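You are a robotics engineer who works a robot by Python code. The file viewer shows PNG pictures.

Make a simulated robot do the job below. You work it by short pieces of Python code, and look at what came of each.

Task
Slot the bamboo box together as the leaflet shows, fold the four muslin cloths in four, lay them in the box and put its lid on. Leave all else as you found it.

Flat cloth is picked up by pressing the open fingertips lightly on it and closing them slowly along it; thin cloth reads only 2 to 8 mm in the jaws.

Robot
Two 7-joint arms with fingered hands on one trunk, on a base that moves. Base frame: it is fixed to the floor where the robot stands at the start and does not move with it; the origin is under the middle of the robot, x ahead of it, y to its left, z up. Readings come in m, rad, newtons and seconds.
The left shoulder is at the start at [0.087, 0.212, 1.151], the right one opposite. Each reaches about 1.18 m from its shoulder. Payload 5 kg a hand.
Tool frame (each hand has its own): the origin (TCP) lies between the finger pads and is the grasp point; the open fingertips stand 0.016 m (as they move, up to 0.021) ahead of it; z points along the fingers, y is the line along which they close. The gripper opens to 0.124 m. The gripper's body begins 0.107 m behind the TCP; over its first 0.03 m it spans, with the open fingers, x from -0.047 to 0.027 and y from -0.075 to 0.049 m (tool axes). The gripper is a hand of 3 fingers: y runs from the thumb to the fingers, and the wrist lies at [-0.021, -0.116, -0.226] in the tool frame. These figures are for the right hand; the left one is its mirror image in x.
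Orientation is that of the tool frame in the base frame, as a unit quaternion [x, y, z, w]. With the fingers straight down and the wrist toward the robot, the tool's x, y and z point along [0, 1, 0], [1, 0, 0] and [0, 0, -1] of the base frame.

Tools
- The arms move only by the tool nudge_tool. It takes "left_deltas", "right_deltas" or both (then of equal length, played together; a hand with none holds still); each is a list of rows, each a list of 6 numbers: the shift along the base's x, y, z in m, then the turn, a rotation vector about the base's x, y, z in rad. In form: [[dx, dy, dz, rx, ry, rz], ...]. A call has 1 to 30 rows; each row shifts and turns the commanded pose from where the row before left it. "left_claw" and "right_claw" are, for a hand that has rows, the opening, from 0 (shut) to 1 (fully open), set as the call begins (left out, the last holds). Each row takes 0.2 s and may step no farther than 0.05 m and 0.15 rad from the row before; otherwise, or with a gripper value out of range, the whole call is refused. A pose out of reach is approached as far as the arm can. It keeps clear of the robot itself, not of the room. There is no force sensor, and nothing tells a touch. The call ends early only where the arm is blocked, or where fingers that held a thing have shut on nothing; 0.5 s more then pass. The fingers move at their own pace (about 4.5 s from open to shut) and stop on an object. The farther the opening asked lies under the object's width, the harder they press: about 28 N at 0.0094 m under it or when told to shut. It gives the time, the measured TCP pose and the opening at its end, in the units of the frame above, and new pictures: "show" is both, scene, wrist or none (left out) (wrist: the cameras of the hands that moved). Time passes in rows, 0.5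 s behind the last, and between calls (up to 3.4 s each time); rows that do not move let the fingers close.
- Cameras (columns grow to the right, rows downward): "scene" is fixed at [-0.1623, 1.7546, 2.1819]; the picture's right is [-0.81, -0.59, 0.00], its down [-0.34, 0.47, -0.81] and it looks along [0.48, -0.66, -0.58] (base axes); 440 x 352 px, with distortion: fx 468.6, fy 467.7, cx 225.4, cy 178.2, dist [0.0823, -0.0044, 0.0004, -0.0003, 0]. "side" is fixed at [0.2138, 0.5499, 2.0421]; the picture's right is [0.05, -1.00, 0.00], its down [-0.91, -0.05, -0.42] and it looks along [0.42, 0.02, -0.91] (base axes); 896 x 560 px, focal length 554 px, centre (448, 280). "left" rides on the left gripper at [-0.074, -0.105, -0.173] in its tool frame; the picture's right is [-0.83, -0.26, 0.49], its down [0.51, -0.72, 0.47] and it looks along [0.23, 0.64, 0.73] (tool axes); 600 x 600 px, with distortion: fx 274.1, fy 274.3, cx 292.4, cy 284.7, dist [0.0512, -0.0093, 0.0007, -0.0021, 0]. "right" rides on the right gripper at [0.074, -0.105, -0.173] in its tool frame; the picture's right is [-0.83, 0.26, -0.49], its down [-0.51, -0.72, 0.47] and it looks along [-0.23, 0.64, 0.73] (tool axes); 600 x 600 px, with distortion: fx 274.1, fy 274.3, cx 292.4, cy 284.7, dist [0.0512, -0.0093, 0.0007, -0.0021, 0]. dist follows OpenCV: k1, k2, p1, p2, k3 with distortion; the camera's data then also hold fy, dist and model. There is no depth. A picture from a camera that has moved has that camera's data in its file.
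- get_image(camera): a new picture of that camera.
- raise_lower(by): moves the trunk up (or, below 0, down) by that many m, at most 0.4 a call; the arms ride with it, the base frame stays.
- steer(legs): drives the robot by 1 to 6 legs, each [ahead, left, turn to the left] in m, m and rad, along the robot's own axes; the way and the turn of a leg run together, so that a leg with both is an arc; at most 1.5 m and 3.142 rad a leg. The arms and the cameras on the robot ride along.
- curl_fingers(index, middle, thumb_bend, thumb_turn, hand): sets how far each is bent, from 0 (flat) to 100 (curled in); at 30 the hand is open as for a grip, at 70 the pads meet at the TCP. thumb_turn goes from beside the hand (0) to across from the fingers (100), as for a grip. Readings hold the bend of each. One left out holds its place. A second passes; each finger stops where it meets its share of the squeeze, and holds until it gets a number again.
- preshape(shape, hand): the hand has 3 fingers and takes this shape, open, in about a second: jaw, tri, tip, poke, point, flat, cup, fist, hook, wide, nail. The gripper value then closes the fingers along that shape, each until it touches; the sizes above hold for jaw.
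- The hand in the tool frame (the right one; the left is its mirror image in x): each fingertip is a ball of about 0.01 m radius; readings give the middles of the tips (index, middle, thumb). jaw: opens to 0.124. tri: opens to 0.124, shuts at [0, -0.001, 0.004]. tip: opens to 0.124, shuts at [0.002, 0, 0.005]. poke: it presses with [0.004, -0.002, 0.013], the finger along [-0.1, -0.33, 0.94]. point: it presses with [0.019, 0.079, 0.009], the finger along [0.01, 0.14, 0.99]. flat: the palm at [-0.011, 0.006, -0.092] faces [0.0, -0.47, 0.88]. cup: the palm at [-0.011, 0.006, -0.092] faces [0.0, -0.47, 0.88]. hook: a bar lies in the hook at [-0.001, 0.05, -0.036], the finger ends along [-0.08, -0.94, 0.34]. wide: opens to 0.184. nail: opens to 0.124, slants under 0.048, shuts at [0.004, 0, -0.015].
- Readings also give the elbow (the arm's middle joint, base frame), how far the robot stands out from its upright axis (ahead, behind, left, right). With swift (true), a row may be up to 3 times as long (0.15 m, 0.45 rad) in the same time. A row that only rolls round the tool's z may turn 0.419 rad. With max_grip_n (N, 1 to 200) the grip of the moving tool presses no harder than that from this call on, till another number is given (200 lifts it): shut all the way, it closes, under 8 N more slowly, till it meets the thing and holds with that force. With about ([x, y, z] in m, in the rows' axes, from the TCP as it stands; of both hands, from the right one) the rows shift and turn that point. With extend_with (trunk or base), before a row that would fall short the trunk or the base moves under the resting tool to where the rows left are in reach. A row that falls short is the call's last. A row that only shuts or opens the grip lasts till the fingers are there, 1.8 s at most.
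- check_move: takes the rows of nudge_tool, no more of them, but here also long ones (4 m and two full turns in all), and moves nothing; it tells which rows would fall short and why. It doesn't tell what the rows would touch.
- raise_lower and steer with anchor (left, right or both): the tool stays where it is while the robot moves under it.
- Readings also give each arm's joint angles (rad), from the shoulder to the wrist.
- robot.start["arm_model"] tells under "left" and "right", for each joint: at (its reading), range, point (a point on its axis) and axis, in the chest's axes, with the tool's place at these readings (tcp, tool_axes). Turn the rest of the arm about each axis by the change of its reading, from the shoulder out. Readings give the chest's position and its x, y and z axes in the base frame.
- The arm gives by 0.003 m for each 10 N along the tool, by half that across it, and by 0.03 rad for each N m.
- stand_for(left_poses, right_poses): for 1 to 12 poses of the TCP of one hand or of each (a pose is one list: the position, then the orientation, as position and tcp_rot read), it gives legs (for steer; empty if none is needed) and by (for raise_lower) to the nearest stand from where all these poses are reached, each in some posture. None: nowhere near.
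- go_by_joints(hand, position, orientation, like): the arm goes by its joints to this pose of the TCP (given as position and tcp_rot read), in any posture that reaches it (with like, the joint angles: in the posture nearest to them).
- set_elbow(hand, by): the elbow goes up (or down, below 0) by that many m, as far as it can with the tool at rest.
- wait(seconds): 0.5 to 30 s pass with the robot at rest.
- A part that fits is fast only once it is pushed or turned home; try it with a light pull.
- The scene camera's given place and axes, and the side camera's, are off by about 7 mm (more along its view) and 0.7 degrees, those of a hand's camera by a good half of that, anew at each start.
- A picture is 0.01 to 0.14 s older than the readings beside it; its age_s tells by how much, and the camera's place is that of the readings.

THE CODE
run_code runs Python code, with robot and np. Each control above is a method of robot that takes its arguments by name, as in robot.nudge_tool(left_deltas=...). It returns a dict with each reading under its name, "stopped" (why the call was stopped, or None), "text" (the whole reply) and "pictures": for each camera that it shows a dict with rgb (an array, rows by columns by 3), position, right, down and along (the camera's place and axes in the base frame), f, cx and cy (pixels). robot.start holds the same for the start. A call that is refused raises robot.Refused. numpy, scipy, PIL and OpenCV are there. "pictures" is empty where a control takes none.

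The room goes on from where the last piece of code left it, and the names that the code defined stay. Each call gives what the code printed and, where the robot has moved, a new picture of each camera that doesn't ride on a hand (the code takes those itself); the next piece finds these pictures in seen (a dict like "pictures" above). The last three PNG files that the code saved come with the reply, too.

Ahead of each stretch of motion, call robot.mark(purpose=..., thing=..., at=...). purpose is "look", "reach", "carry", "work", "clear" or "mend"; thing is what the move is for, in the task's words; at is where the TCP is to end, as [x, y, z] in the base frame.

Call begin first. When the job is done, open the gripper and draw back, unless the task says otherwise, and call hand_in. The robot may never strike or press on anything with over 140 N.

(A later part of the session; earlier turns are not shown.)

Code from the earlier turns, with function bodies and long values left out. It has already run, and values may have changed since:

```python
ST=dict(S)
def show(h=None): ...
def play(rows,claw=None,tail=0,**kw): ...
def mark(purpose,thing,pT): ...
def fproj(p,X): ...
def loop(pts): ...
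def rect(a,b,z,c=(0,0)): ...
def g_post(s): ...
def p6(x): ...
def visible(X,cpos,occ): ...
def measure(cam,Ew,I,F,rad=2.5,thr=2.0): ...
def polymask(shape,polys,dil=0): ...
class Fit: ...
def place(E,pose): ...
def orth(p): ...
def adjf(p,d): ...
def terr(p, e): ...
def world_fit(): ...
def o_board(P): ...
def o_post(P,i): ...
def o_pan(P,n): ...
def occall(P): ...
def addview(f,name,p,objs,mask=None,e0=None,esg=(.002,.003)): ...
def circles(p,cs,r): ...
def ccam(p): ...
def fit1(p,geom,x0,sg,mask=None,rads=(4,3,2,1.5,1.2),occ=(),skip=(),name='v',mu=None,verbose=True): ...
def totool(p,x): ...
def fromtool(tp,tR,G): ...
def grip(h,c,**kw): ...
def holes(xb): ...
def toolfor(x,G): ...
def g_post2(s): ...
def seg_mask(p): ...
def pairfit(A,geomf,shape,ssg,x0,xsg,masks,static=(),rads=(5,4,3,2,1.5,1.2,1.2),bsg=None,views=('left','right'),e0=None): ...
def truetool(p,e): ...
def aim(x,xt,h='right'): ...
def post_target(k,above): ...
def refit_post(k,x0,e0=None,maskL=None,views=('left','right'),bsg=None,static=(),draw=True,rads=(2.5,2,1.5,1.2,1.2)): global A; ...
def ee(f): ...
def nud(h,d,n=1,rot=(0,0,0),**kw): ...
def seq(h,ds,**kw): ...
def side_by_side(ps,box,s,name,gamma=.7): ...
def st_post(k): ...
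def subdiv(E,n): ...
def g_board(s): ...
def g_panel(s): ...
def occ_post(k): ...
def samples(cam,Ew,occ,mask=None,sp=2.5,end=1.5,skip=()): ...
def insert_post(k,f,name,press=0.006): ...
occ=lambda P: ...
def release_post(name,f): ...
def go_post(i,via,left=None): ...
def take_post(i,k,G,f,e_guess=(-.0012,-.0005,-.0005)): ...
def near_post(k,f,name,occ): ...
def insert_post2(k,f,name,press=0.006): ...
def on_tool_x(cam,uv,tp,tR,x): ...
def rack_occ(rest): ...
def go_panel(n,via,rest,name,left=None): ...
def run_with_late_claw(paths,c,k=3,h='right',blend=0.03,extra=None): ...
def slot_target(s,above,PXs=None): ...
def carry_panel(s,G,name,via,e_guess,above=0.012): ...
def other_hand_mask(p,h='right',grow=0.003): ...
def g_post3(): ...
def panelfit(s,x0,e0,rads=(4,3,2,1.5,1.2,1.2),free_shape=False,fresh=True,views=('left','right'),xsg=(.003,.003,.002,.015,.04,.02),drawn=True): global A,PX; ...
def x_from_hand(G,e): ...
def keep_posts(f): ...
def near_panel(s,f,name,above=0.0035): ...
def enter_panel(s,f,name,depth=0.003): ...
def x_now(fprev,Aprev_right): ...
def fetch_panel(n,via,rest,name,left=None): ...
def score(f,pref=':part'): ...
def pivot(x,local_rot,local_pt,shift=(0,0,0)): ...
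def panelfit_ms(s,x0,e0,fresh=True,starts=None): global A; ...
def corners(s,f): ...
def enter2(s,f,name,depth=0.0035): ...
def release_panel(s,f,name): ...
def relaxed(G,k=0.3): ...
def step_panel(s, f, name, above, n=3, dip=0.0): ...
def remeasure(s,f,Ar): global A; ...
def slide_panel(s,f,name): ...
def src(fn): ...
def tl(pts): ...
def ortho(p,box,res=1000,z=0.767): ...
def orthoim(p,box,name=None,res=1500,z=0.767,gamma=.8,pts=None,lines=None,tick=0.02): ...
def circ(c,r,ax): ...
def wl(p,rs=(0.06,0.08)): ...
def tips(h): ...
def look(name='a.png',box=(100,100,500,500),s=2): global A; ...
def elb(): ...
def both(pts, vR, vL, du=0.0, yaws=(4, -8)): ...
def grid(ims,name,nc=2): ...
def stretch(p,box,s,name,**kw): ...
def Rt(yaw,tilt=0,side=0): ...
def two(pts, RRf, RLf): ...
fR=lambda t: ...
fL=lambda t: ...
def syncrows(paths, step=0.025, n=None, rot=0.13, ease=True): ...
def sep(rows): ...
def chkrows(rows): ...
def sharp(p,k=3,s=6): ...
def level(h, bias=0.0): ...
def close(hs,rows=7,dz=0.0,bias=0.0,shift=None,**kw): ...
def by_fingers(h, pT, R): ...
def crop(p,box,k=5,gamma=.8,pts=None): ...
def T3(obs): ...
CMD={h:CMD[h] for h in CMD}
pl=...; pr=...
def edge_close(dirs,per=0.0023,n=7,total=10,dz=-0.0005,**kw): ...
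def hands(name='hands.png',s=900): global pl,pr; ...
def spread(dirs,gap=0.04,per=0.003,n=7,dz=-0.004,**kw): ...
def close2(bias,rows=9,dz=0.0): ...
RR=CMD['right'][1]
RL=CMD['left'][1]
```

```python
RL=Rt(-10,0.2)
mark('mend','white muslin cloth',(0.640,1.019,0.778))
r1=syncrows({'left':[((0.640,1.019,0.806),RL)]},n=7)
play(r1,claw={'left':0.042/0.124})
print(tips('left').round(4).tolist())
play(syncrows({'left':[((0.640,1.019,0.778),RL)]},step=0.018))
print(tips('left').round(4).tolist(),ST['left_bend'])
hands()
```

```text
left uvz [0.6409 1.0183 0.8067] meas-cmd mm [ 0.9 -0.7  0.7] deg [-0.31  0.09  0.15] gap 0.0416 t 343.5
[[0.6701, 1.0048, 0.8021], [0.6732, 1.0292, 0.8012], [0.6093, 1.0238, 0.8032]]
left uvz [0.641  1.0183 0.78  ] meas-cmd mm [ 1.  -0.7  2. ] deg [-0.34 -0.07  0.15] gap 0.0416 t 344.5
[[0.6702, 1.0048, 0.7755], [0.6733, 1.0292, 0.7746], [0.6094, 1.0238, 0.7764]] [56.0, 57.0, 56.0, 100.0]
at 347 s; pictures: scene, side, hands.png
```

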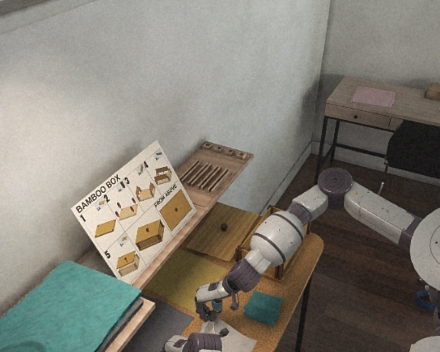

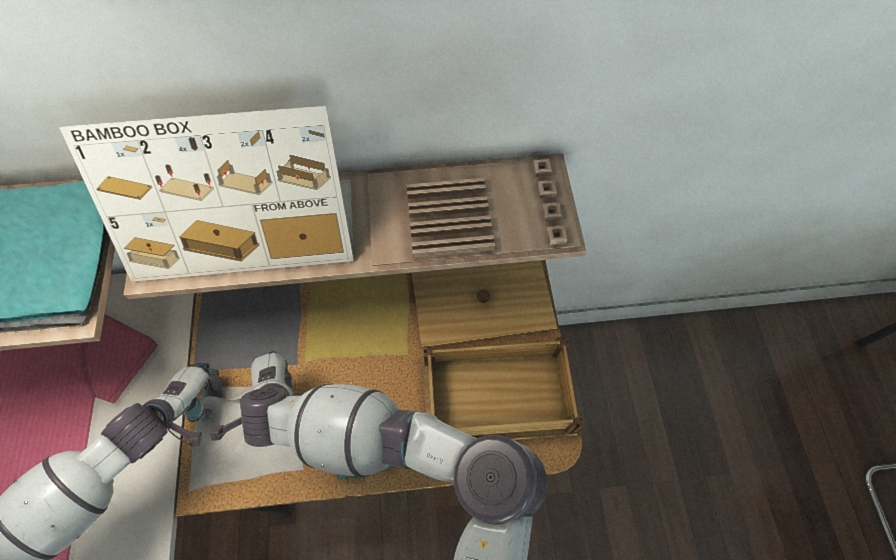

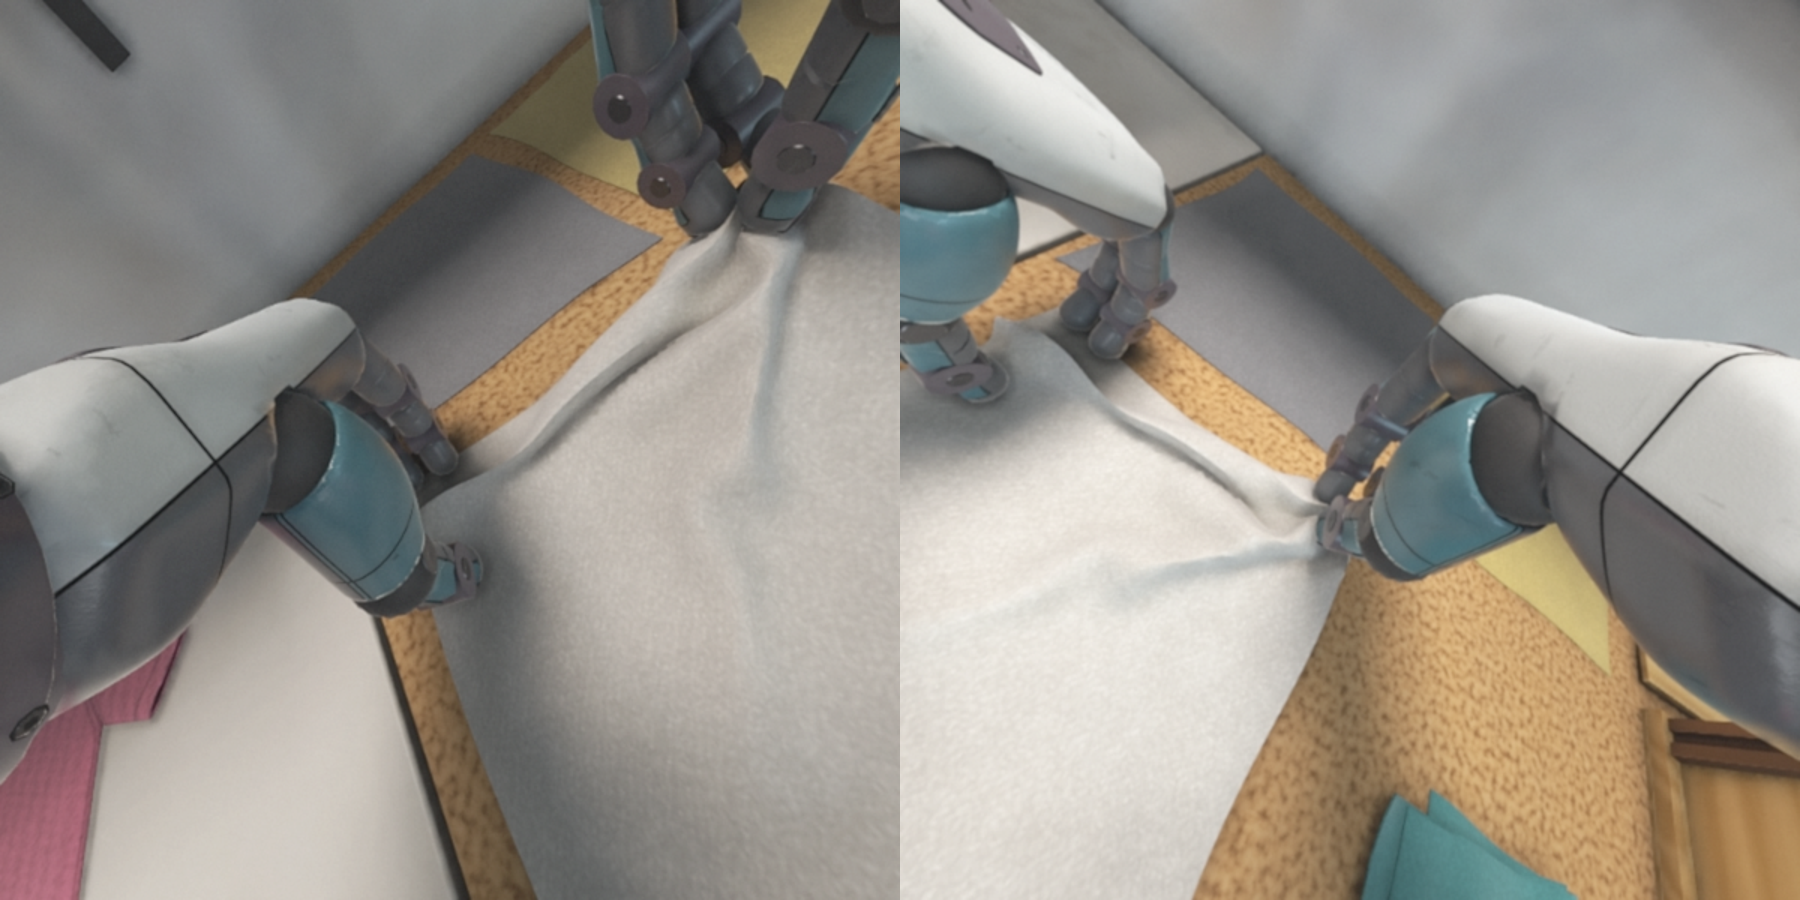

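```python
close2({'left':0.0008},rows=9)
print(ST['left_bend'])
b=ST['left_bend']
if abs(b[0]-b[1])<=5:
    RL=CMD['left'][1]
    play(syncrows({'left':[((0.636,1.026,0.834),RL)]},step=0.02))
    print(tips('left').round(4).tolist(),ST['left_bend'])
hands()
```

```text
left uvz [0.6405 1.0182 0.7804] meas-cmd mm [ 0.5 -0.8  2.4] deg [0.02 0.07 0.15] gap 0.0 t 352.3
left [[0.6427, 1.0088, 0.7754], [0.6461, 1.0322, 0.7754], [0.6272, 1.0212, 0.7753]]
[69.0, 71.0, 70.0, 100.0]
left uvz [0.6368 1.0257 0.8352] meas-cmd mm [ 0.8 -0.3  1.2] deg [0.02 0.07 0.15] gap 0.0 t 353.5
[[0.6372, 1.0154, 0.8297], [0.6423, 1.0396, 0.8302], [0.6242, 1.0295, 0.8311]] [70.0, 71.0, 70.0, 100.0]
at 354 s; pictures: scene, side, hands.png
```

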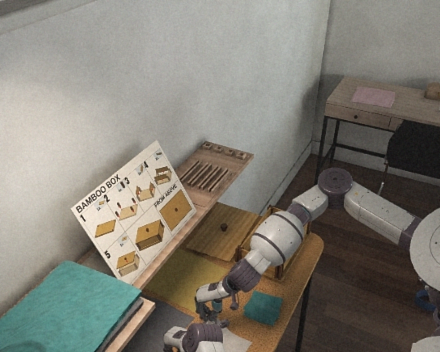

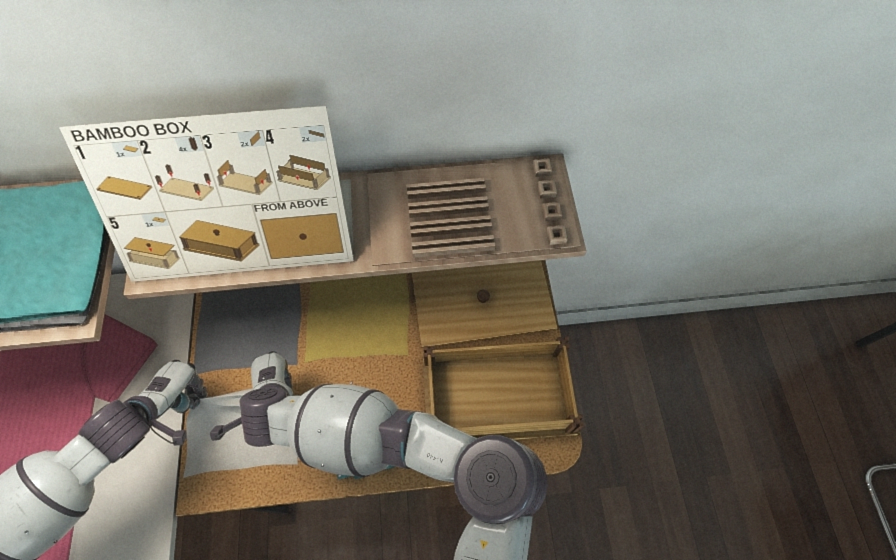

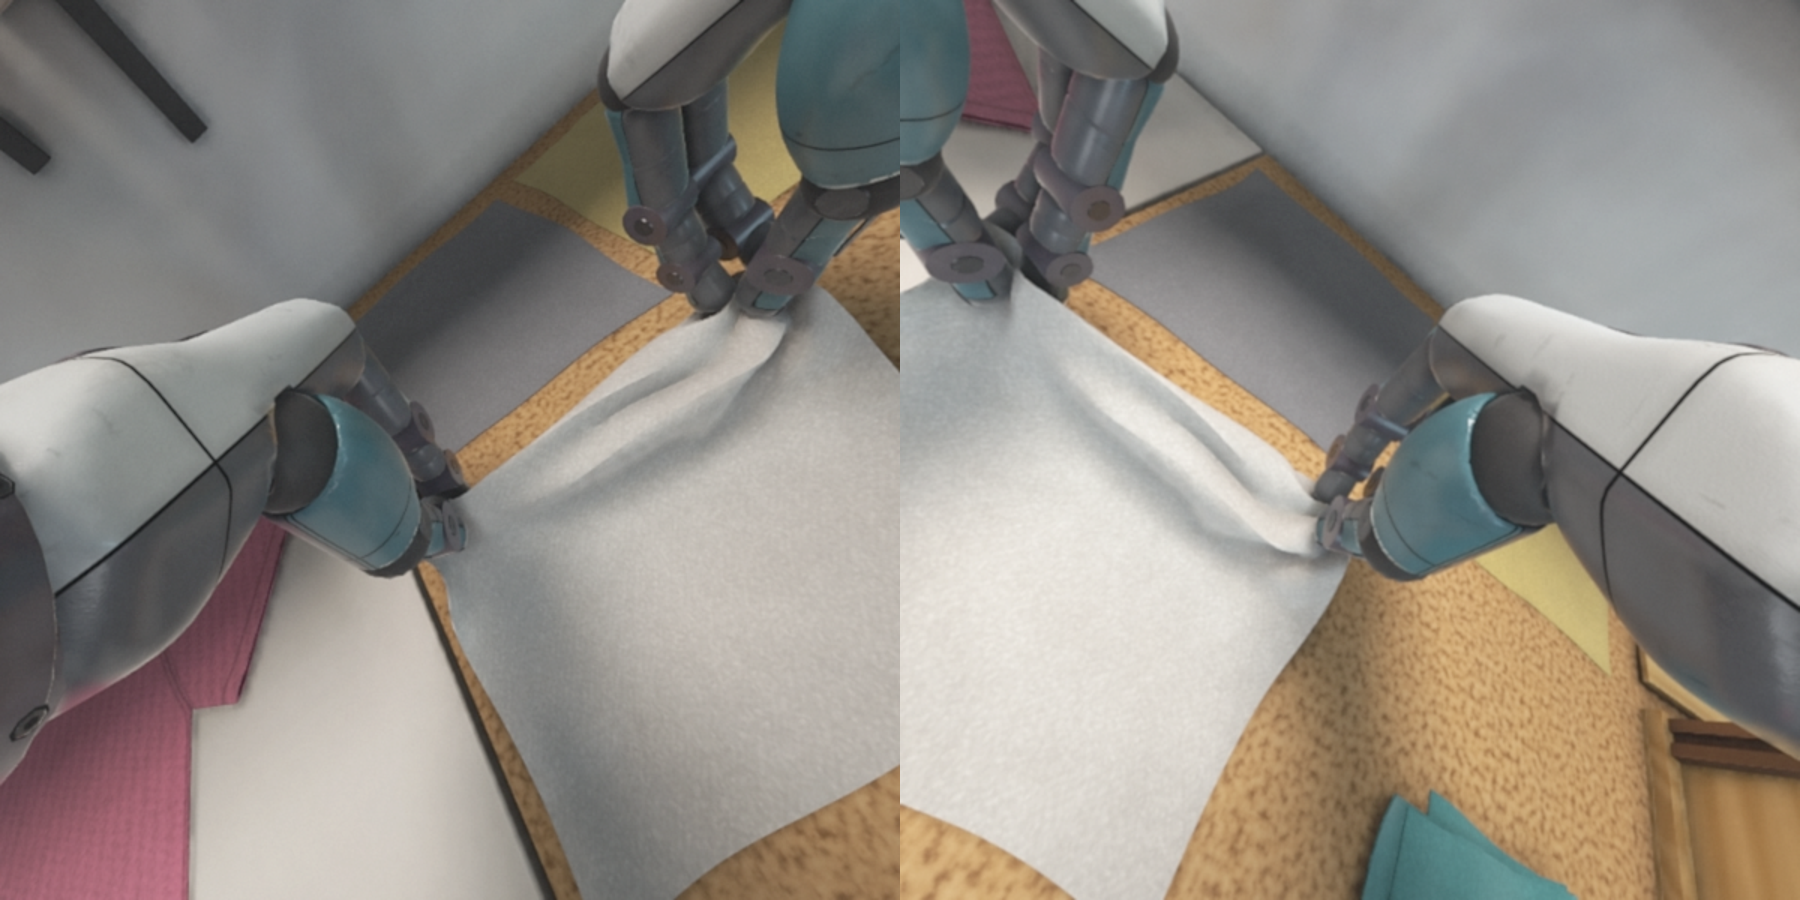

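```python
RR=Rt(8); RL=Rt(-11)
def pair(uz,vr,vl,dl=(0,0)):
    return {'right':[((u,vr if np.isscalar(vr) else vr[i],z),RR) for i,(u,z) in enumerate(uz)],
            'left':[((u+dl[0],vl if np.isscalar(vl) else vl[i],z+dl[1]),RL) for i,(u,z) in enumerate(uz)]}
rows=syncrows(pair([(0.648,0.92),(0.667,1.015)],[0.826,0.812],[1.018,1.005]),step=0.03); print(sep(rows).round(3))
if chkrows(rows):
    mark('work','white muslin cloth',(0.667,0.812,1.015))
    play(rows); elb(); hands()
```

```text
[0.188 0.189 0.191 0.192 0.193 0.193 0.193 0.193]
8 rows ok
right uvz [0.6679 0.8127 1.0161] meas-cmd mm [0.9 0.7 1.1] deg [-0.08  0.08 -0.11] gap 0.0 t 355.6
left uvz [0.6672 1.0033 1.016 ] meas-cmd mm [ 0.2 -1.7  1. ] deg [-0.07  0.09  0.34] gap 0.0 t 355.6
elbows [0.241  1.3376 1.135 ] [0.3346 0.3956 1.293 ]
at 358 s; pictures: scene, side, hands.png
```

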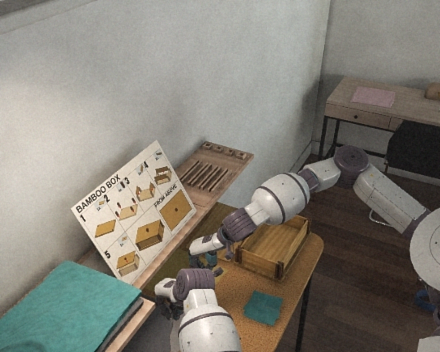

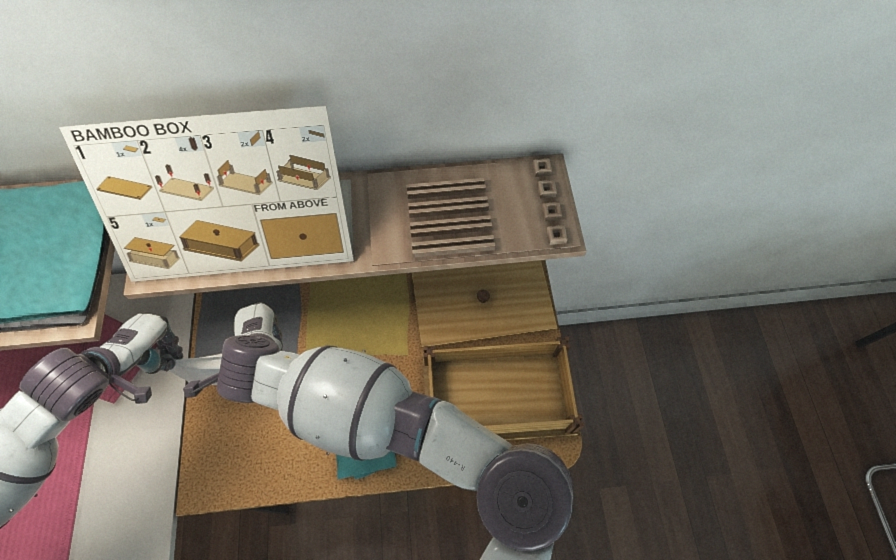

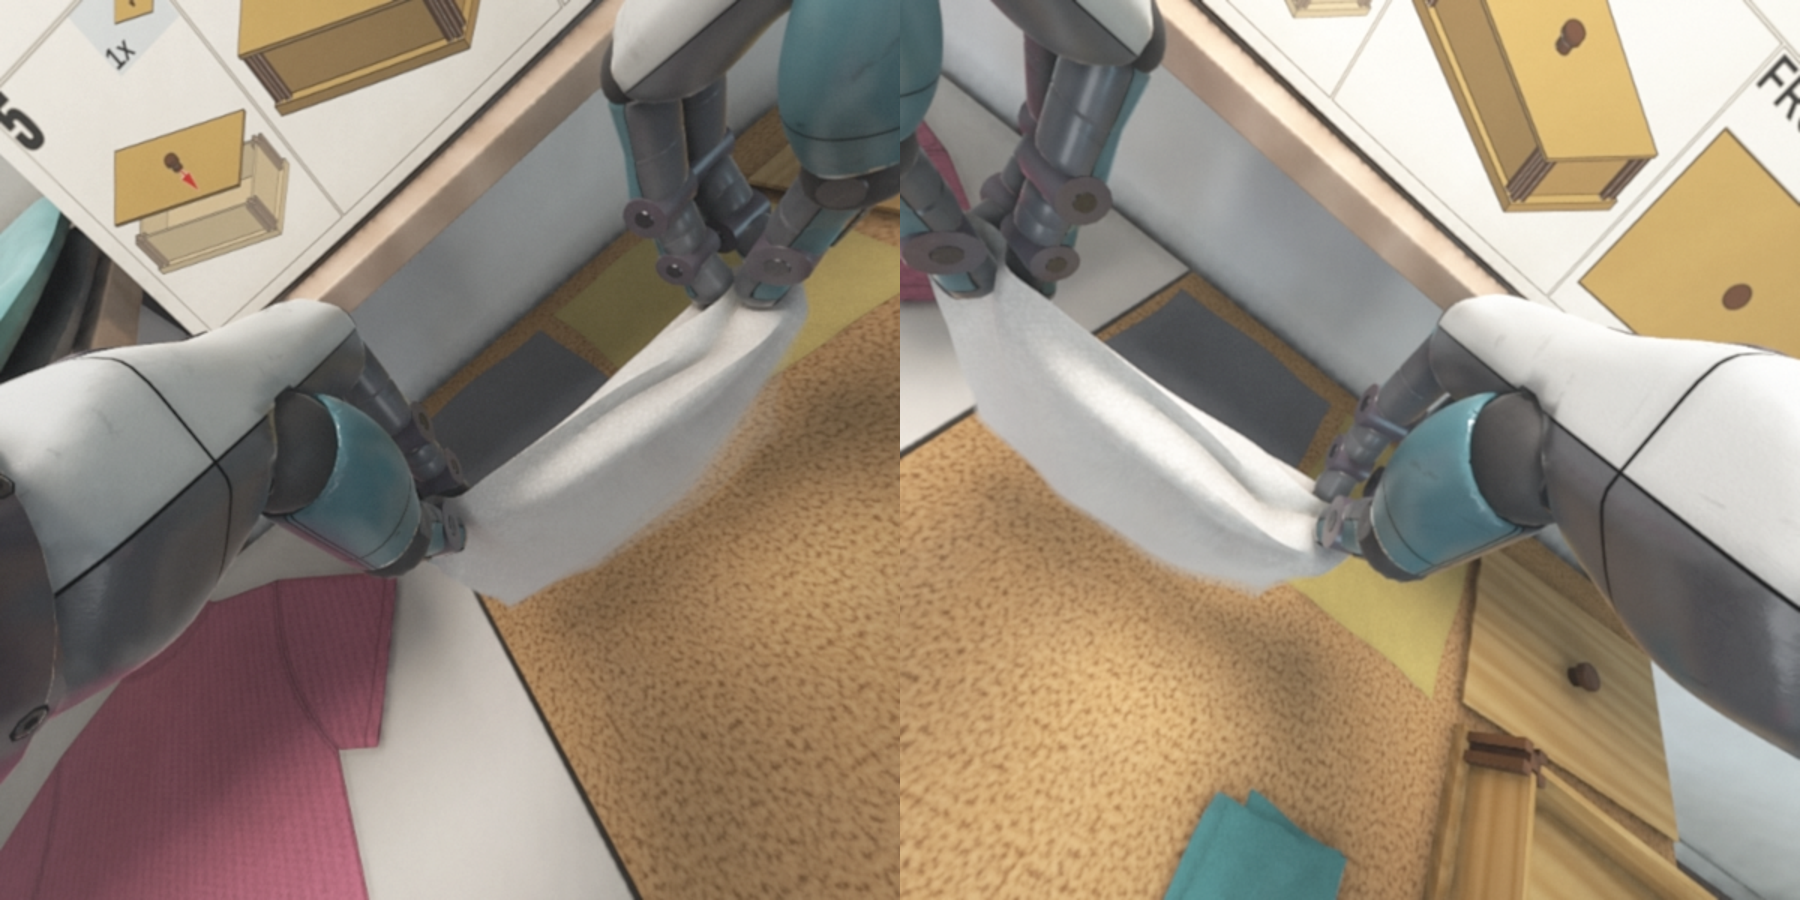

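```python
rows=syncrows(pair([(0.645,0.972),(0.55,0.922),(0.47,0.897),(0.428,0.890)],0.812,1.005),step=0.025); print(sep(rows).round(3))
if chkrows(rows):
    mark('work','white muslin cloth',(0.428,0.812,0.89))
    play(rows); elb(); hands()
    grid([orthoim(p,(0.38,0.73,0.74,1.08),res=2400) for p in (pl,pr)],'orth.png')
```

```text
[0.193 0.193 0.193 0.193 0.193 0.193 0.193 0.193 0.193 0.193 0.193 0.193 0.193]
13 rows ok
right uvz [0.4283 0.8125 0.8904] meas-cmd mm [0.3 0.5 0.4] deg [-0.   -0.16 -0.11] gap 0.0 t 361.1
left uvz [0.4293 1.0032 0.8909] meas-cmd mm [ 1.3 -1.8  0.9] deg [-0.25 -0.04  0.34] gap 0.0 t 361.1
elbows [0.0966 1.4289 1.1018] [0.3269 0.3552 1.2551]
at 361 s; pictures: scene, side, hands.png, orth.png
```

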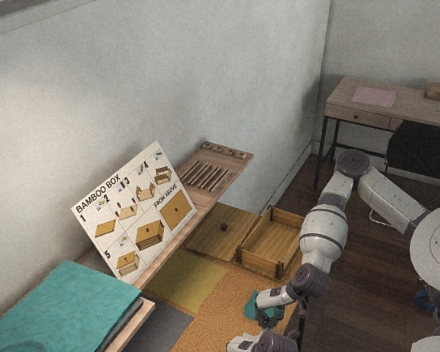

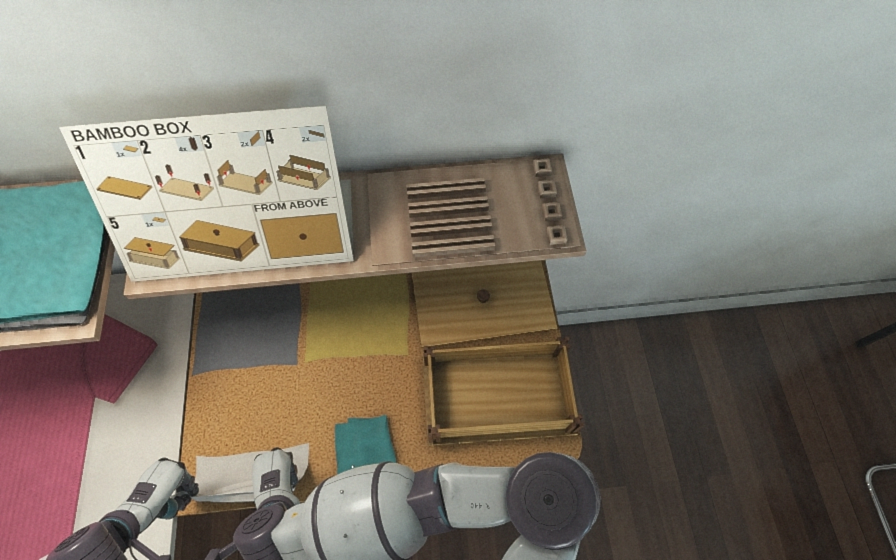

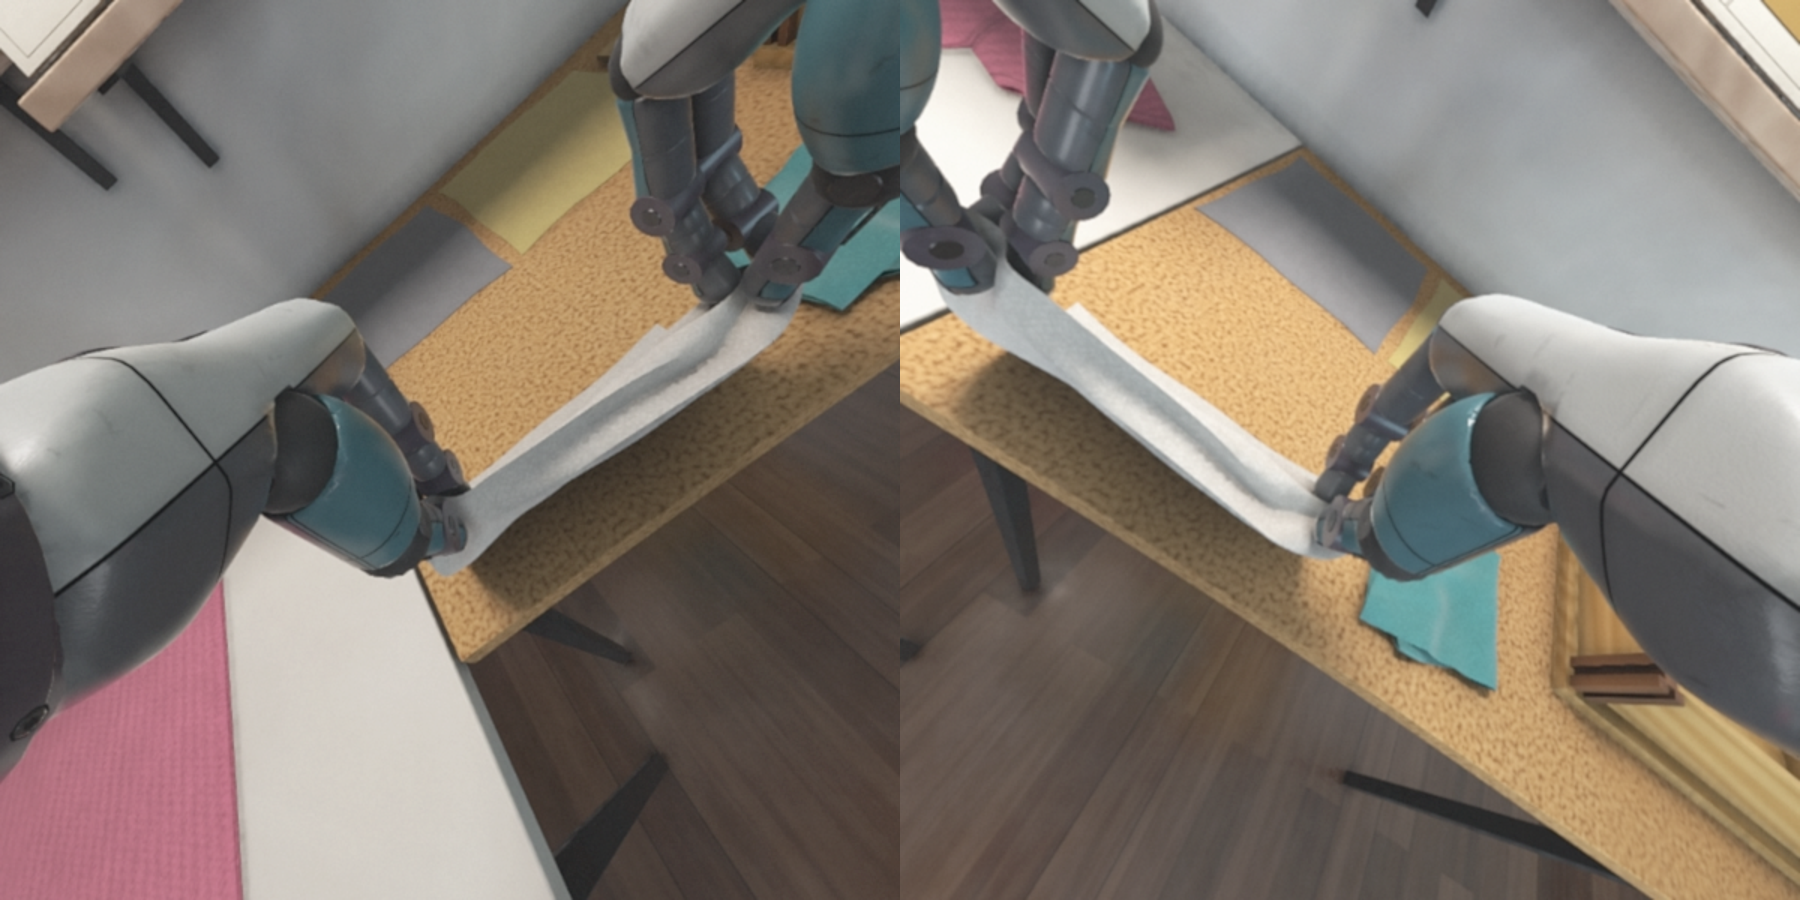

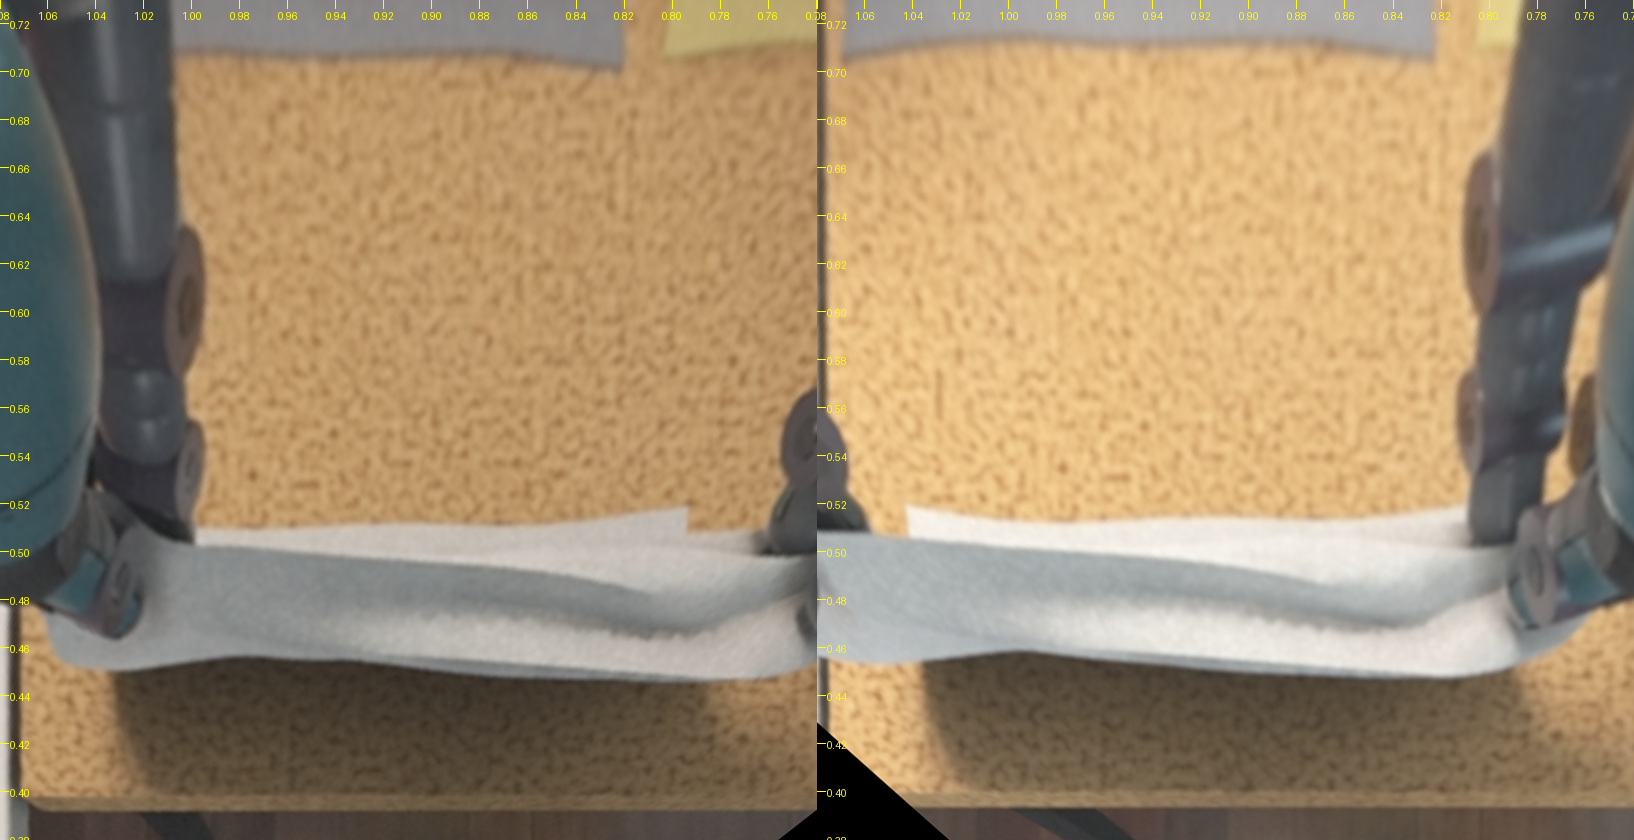

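```python
rows=syncrows(pair([(0.416,0.862),(0.422,0.835),(0.445,0.812),(0.470,0.790)],[0.816,0.819,0.820,0.820],[1.010,1.014,1.015,1.015]),step=0.018); print(sep(rows).round(3))
if chkrows(rows):
    mark('work','white muslin cloth',(0.47,0.82,0.79))
    play(rows); elb(); hands()
    grid([orthoim(p,(0.36,0.60,0.74,1.08),res=2600) for p in (pl,pr)],'orth.png')
```

```text
[0.193 0.194 0.194 0.195 0.195 0.195 0.195 0.195 0.195]
9 rows ok
right uvz [0.47   0.8216 0.7907] meas-cmd mm [0.  1.6 0.7] deg [ 0.    0.16 -0.11] gap 0.0 t 363.4
left uvz [0.4697 1.0132 0.7919] meas-cmd mm [-0.3 -1.8  1.9] deg [-0.16  0.03  0.34] gap 0.0 t 363.4
elbows [0.1101 1.4175 1.068 ] [0.3481 0.3782 1.1922]
at 363 s; pictures: scene, side, hands.png, orth.png
```

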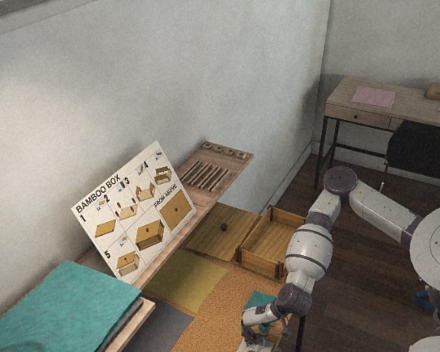

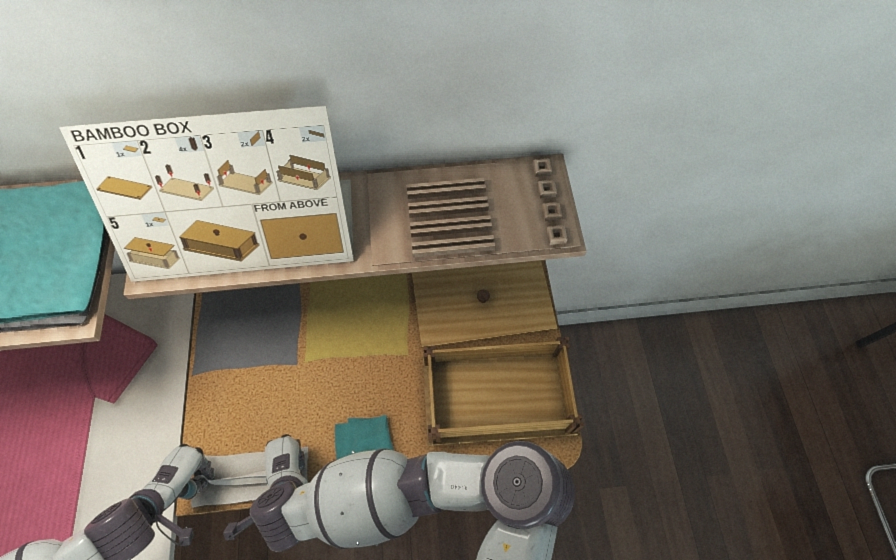

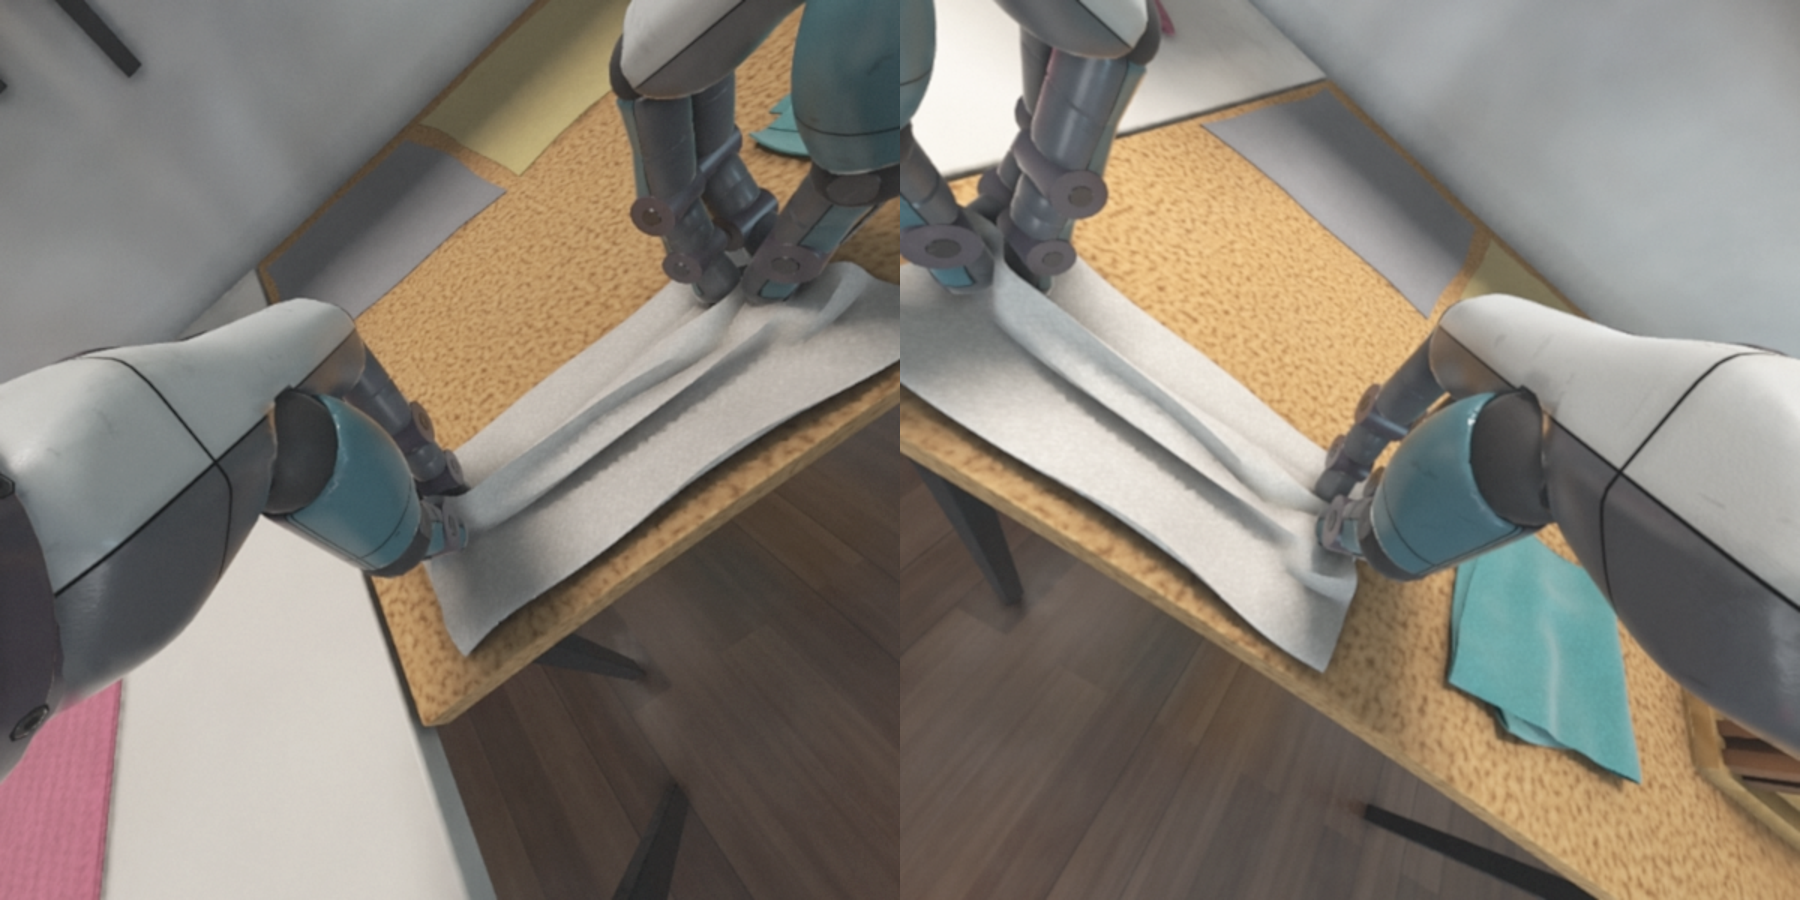

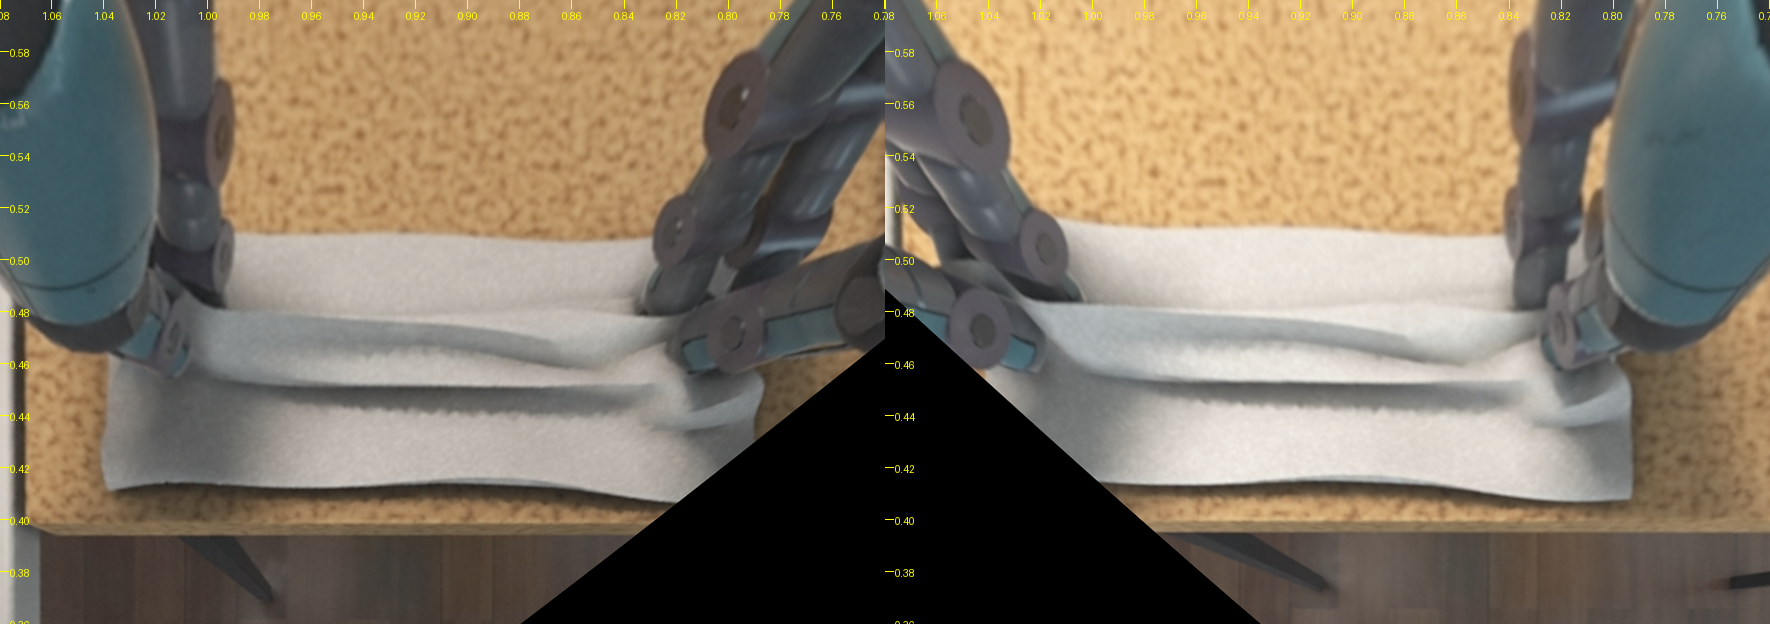

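```python
RR=Rt(8,-0.8); RL=Rt(-11,-0.3)
play(syncrows({'right':[((0.473,0.820,0.7808),RR)],'left':[((0.473,1.015,0.7798),RL)]},n=2))
print(tips('right').round(4).tolist(),tips('left').round(4).tolist())
spread({'right':(1,0),'left':(1,0)},gap=0.034,per=0.003,n=6,dz=0)
mark('clear','white muslin cloth',(0.49,0.83,0.85))
paths={'right':[((0.492,0.820,0.805),RR),((0.480,0.835,0.86),Rt(35))],'left':[((0.492,1.015,0.805),RL),((0.50,1.02,0.86),Rt(-40))]}
rows=syncrows(paths,step=0.035)
if chkrows(rows): play(rows,claw={'right':0.044/0.124,'left':0.044/0.124})
elb(); hands()
grid([orthoim(p,(0.36,0.60,0.74,1.08),res=2600) for p in (pl,pr)],'orth.png')
```

```text
right uvz [0.4728 0.8216 0.7821] meas-cmd mm [-0.2  1.6  1.3] deg [-0.12 -0.06 -0.11] gap 0.0 t 364.3
left uvz [0.4731 1.0129 0.7817] meas-cmd mm [ 0.1 -2.1  1.9] deg [-0.28 -0.17  0.34] gap 0.0 t 364.3
[[0.4821, 0.8326, 0.777], [0.4765, 0.8073, 0.7783], [0.4653, 0.823, 0.7795]] [[0.4733, 1.0025, 0.7762], [0.4788, 1.0268, 0.7766], [0.4623, 1.0174, 0.7783]]
right uvz [0.492  0.8203 0.7812] meas-cmd mm [1.  0.3 0.4] deg [-0.21  0.02 -0.11] gap 0.0311 t 365.9
left uvz [0.4922 1.0141 0.7808] meas-cmd mm [ 1.2 -0.9  1. ] deg [-0.12 -0.2   0.18] gap 0.0353 t 365.9
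right [[0.5125, 0.832, 0.7765], [0.5177, 0.8082, 0.7771], [0.4763, 0.8194, 0.7803]]
left [[0.5167, 1.0006, 0.7756], [0.5215, 1.0247, 0.7753], [0.4642, 1.0189, 0.7775]]
6 rows ok
right uvz [0.4813 0.8356 0.8603] meas-cmd mm [1.3 0.6 0.3] deg [-0.41 -0.01  0.15] gap 0.0445 t 367.8
left uvz [0.5007 1.0192 0.8613] meas-cmd mm [ 0.7 -0.8  1.3] deg [-0.25  0.03  0.29] gap 0.0434 t 367.8
elbows [0.1117 1.4223 1.0999] [0.3247 0.3476 1.25  ]
at 368 s; pictures: scene, side, hands.png, orth.png
```

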